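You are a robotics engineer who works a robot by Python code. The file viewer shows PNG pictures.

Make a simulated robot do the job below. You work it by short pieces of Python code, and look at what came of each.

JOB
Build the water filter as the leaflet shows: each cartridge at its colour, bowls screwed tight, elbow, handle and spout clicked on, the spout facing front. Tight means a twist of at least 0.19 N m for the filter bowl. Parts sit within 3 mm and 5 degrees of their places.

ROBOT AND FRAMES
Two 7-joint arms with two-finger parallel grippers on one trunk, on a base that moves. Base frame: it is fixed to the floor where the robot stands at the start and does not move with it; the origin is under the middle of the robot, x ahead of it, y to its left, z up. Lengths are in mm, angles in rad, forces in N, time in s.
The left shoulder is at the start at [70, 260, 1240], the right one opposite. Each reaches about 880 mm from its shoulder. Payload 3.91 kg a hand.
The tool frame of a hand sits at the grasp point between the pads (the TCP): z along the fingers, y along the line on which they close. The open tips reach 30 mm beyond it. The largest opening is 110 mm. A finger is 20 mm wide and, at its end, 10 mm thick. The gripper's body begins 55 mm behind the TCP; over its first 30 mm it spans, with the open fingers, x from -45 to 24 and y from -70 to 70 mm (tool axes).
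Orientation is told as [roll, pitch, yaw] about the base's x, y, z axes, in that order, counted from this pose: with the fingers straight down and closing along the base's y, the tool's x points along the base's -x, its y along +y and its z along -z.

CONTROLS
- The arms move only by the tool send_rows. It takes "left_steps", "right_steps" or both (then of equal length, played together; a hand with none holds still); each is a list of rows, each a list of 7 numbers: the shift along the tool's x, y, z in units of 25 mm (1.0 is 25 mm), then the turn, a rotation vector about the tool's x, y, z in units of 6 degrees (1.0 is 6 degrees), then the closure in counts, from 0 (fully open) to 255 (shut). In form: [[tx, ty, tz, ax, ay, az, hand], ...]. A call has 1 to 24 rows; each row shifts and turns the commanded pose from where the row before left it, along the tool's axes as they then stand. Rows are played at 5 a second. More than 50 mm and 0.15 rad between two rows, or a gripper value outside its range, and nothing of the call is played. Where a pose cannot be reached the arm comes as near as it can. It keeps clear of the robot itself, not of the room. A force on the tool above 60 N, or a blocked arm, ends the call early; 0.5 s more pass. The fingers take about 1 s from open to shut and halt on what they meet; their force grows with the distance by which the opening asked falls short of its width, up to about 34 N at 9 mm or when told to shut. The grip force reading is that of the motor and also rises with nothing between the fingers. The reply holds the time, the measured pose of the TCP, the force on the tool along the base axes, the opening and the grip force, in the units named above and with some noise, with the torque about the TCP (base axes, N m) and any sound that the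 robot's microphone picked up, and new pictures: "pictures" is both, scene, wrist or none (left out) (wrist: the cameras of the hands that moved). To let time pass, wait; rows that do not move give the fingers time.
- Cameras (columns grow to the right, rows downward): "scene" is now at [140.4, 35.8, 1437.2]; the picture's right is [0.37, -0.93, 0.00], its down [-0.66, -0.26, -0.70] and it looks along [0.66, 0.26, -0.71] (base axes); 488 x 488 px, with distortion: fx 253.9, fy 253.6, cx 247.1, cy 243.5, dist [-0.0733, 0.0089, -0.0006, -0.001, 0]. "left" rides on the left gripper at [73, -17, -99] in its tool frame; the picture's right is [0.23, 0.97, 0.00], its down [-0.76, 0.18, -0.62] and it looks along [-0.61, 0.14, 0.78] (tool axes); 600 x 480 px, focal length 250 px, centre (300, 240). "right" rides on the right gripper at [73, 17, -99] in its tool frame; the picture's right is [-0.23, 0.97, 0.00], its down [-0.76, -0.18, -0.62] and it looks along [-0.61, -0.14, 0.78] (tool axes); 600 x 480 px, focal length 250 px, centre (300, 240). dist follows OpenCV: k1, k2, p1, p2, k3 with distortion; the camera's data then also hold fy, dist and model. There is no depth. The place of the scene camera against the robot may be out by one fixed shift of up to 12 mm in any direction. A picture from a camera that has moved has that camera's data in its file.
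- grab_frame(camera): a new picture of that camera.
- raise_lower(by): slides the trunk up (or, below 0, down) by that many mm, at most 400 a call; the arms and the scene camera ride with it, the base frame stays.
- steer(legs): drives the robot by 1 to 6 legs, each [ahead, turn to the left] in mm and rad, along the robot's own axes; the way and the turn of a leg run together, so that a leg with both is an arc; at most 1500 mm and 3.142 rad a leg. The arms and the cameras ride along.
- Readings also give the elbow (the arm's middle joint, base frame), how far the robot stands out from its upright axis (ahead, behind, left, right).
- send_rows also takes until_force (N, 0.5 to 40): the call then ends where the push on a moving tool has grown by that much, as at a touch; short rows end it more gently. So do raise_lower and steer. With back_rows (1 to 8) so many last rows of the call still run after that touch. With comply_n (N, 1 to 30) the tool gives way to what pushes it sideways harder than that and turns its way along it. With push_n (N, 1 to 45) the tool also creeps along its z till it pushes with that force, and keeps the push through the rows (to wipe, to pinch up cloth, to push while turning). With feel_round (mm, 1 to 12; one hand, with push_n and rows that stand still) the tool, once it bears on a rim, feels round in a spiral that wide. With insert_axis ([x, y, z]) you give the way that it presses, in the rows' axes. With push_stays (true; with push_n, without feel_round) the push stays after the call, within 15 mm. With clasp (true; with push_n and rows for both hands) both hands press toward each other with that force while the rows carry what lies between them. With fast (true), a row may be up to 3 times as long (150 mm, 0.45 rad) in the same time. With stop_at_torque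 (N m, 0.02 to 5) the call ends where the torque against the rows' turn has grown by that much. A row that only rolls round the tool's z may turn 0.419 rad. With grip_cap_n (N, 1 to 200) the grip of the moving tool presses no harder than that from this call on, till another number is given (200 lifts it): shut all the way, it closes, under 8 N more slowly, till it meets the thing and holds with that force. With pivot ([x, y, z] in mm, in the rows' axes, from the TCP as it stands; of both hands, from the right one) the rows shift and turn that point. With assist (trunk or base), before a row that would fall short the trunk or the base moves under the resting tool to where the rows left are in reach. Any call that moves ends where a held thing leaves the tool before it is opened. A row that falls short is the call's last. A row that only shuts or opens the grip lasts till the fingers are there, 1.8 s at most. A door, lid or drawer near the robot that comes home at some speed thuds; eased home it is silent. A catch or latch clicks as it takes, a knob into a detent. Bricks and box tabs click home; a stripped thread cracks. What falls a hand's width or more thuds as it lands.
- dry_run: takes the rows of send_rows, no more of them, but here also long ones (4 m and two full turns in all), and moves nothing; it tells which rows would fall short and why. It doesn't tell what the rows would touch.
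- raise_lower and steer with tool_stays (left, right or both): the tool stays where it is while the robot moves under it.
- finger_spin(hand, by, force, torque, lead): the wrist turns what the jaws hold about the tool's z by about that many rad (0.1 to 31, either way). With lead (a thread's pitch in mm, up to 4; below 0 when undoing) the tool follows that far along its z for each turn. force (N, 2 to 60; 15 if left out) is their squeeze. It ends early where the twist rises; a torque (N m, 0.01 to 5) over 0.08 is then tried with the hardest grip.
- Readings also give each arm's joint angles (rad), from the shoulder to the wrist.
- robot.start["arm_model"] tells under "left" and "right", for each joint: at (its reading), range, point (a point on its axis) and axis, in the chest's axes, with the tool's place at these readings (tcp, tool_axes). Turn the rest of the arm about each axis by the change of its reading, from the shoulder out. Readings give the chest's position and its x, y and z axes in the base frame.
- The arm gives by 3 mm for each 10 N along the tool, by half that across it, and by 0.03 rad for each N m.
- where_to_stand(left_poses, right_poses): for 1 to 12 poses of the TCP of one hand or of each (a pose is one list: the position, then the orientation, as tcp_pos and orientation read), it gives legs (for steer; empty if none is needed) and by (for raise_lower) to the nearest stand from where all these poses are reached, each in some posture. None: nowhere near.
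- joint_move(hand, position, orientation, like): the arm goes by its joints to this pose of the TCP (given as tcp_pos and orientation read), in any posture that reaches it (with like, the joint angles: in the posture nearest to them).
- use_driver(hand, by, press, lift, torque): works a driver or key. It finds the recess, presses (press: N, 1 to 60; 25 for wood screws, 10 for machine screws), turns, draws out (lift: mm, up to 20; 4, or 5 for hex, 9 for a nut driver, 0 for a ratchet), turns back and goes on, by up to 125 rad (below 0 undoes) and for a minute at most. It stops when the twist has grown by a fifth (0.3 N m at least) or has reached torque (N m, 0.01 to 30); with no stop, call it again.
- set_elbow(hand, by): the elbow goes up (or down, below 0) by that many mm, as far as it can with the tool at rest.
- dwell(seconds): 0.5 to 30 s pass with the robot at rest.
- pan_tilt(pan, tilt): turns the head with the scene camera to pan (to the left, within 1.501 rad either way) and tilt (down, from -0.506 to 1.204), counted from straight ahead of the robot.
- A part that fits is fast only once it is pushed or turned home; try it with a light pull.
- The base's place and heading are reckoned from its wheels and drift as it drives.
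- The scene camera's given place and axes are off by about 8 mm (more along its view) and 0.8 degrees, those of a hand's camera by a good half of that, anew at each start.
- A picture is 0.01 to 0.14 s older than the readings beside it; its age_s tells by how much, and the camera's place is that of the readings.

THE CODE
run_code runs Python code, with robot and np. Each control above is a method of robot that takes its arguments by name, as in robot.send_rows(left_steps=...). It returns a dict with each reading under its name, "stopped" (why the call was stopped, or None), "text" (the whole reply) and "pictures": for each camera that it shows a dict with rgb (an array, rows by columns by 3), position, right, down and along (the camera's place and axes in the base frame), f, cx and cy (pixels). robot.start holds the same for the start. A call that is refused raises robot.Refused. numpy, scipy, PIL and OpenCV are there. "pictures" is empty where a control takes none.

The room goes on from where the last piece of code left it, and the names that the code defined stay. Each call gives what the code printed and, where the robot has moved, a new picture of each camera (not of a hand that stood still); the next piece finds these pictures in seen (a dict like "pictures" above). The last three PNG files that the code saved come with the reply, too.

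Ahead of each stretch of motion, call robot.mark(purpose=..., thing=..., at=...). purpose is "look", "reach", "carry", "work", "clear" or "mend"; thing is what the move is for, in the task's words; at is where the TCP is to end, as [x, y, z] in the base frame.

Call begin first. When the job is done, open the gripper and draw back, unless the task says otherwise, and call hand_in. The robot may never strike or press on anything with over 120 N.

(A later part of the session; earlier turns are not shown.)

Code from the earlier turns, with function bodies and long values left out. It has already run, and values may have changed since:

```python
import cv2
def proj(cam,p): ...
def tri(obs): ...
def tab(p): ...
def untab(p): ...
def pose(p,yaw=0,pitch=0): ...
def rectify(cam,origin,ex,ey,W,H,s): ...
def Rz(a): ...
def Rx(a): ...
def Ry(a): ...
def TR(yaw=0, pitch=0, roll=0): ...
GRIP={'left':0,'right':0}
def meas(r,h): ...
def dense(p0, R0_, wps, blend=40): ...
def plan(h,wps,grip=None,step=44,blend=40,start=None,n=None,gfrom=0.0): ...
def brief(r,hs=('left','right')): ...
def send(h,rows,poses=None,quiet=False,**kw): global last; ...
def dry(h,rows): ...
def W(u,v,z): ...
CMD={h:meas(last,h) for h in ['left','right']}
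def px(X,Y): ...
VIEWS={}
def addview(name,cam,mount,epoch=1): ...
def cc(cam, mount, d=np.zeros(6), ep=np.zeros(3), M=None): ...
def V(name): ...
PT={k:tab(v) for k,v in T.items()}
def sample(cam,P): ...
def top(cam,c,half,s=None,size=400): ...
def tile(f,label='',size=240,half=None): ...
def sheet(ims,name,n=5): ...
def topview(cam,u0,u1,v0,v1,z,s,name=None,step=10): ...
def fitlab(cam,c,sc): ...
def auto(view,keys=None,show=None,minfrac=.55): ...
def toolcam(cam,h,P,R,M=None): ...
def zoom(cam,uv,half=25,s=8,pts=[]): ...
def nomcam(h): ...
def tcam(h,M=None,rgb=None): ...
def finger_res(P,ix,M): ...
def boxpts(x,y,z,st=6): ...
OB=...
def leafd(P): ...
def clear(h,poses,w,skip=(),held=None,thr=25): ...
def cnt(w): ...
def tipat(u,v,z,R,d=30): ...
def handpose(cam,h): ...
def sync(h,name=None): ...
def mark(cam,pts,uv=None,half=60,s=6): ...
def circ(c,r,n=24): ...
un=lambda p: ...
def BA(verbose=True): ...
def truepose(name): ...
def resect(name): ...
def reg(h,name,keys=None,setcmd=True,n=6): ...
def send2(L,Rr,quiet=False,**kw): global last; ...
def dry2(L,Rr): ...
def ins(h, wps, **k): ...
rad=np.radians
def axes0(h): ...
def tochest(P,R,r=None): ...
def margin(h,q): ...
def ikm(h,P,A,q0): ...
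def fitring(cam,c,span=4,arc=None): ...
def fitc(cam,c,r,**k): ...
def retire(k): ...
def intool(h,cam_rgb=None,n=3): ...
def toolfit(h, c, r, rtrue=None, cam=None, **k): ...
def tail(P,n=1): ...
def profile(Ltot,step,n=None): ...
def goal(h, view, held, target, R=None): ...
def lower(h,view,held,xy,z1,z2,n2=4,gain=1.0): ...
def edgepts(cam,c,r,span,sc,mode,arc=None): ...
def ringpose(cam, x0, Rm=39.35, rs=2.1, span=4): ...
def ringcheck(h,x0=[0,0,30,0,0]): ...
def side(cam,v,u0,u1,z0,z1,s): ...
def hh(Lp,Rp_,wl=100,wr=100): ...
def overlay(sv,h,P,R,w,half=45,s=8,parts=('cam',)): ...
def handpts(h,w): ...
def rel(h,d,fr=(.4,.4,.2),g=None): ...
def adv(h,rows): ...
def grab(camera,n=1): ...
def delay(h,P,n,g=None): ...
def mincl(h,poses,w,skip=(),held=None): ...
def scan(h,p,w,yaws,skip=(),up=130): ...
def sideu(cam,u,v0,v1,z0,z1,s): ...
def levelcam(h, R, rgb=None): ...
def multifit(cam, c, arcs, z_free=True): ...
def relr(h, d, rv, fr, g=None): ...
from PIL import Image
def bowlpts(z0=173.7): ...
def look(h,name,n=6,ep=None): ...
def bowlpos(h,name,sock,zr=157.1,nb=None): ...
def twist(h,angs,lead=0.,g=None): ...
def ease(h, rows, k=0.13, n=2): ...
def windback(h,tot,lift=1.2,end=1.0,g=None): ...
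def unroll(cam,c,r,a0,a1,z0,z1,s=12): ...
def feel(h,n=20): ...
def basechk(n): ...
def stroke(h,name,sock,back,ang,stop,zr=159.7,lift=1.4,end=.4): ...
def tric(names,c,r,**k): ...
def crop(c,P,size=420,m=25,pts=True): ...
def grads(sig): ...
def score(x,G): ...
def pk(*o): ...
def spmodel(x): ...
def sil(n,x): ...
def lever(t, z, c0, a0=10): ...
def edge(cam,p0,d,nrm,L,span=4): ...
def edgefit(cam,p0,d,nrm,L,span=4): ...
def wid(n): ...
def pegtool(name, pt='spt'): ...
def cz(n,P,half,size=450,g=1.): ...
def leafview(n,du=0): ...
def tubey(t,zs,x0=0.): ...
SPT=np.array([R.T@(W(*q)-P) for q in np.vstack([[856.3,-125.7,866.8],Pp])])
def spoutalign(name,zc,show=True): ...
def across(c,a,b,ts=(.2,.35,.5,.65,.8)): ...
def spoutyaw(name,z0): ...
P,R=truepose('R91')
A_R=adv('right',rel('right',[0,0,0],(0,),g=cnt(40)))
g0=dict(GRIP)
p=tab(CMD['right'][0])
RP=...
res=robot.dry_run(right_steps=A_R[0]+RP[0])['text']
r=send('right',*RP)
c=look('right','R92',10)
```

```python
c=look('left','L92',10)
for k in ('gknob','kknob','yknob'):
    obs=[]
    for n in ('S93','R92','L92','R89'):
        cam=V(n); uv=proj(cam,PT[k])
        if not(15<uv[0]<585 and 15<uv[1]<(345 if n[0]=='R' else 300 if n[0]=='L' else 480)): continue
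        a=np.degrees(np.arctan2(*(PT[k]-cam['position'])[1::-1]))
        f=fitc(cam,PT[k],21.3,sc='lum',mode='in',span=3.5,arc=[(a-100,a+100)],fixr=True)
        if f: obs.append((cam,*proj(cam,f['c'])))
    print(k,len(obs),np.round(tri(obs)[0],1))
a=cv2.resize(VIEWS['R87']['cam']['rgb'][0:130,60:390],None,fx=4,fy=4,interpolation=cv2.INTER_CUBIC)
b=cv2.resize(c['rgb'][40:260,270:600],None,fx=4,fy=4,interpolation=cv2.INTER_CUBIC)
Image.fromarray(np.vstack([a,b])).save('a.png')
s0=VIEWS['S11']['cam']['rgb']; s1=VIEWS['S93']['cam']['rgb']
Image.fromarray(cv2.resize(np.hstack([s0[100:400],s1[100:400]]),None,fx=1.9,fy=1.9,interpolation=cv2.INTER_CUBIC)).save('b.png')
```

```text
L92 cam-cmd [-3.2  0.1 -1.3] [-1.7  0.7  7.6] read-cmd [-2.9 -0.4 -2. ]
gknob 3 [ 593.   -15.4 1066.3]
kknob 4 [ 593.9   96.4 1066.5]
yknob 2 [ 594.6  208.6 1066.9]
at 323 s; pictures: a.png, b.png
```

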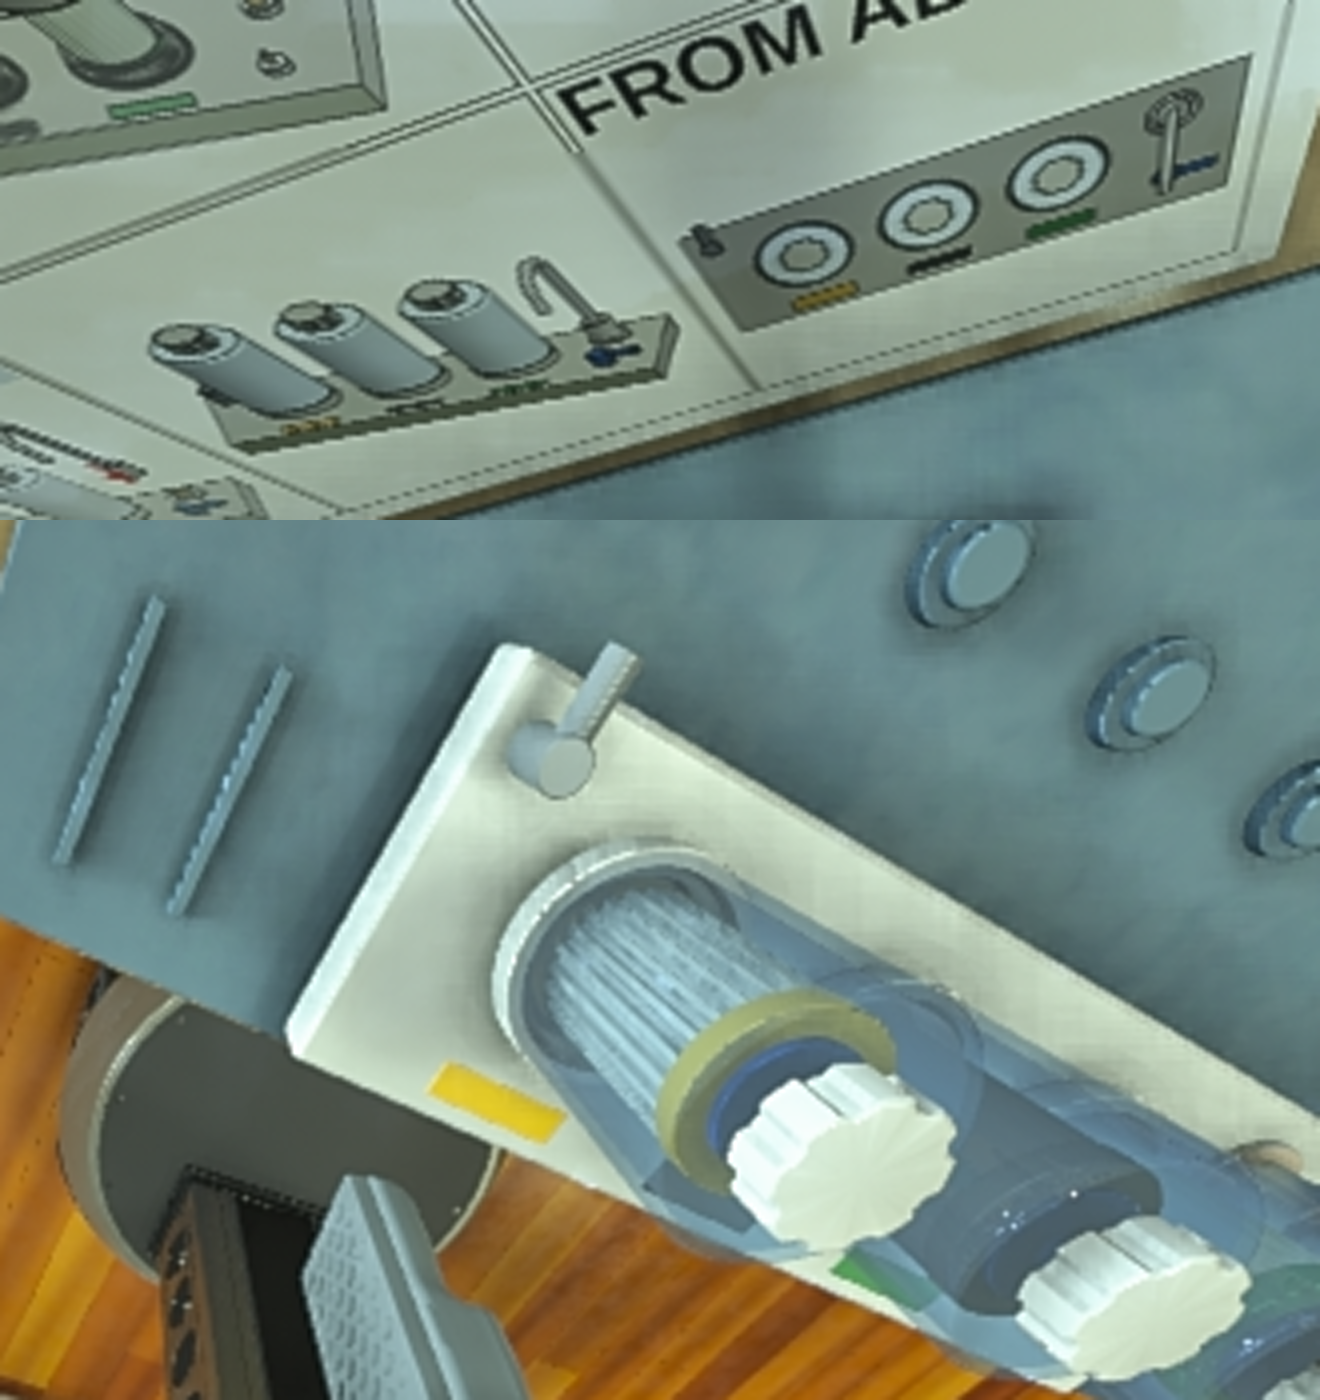

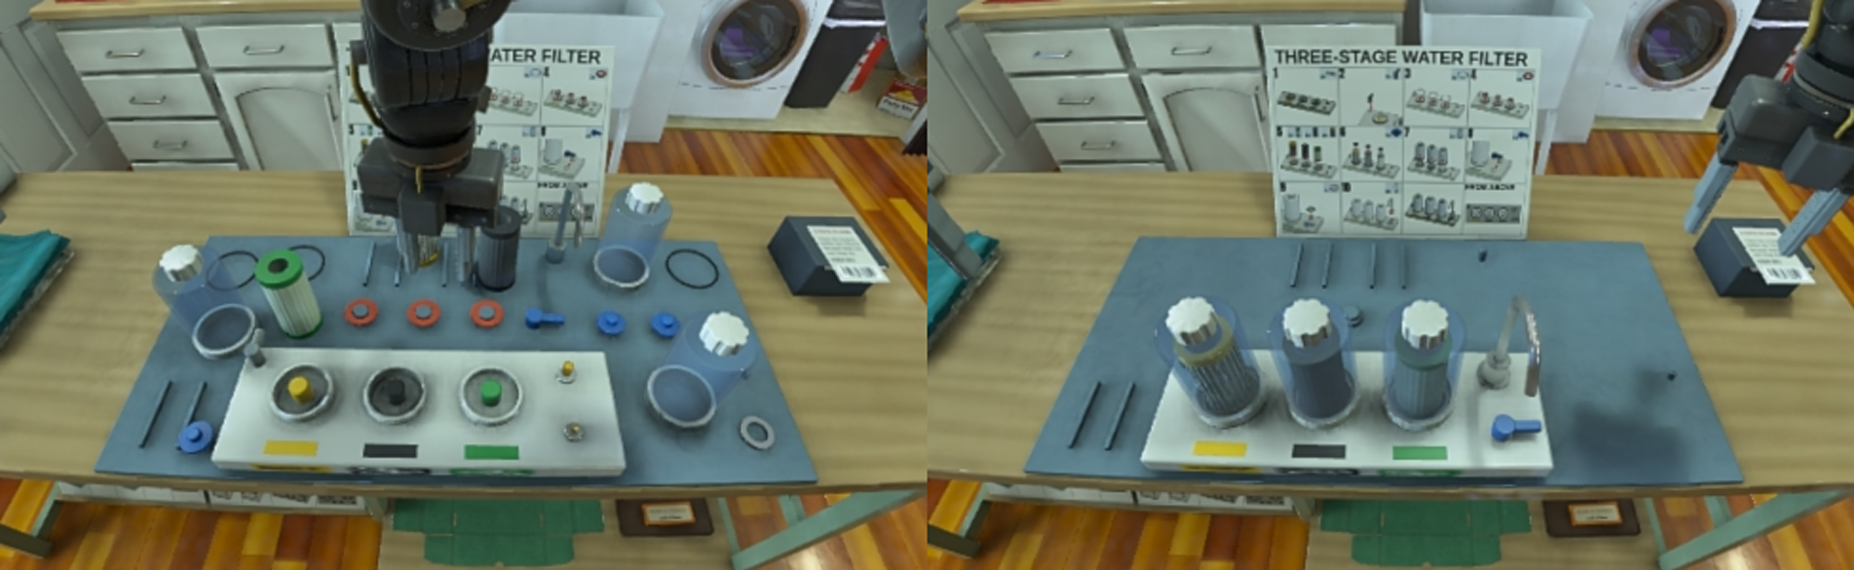

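Request:
hand_in()

```text
Handed in.
```

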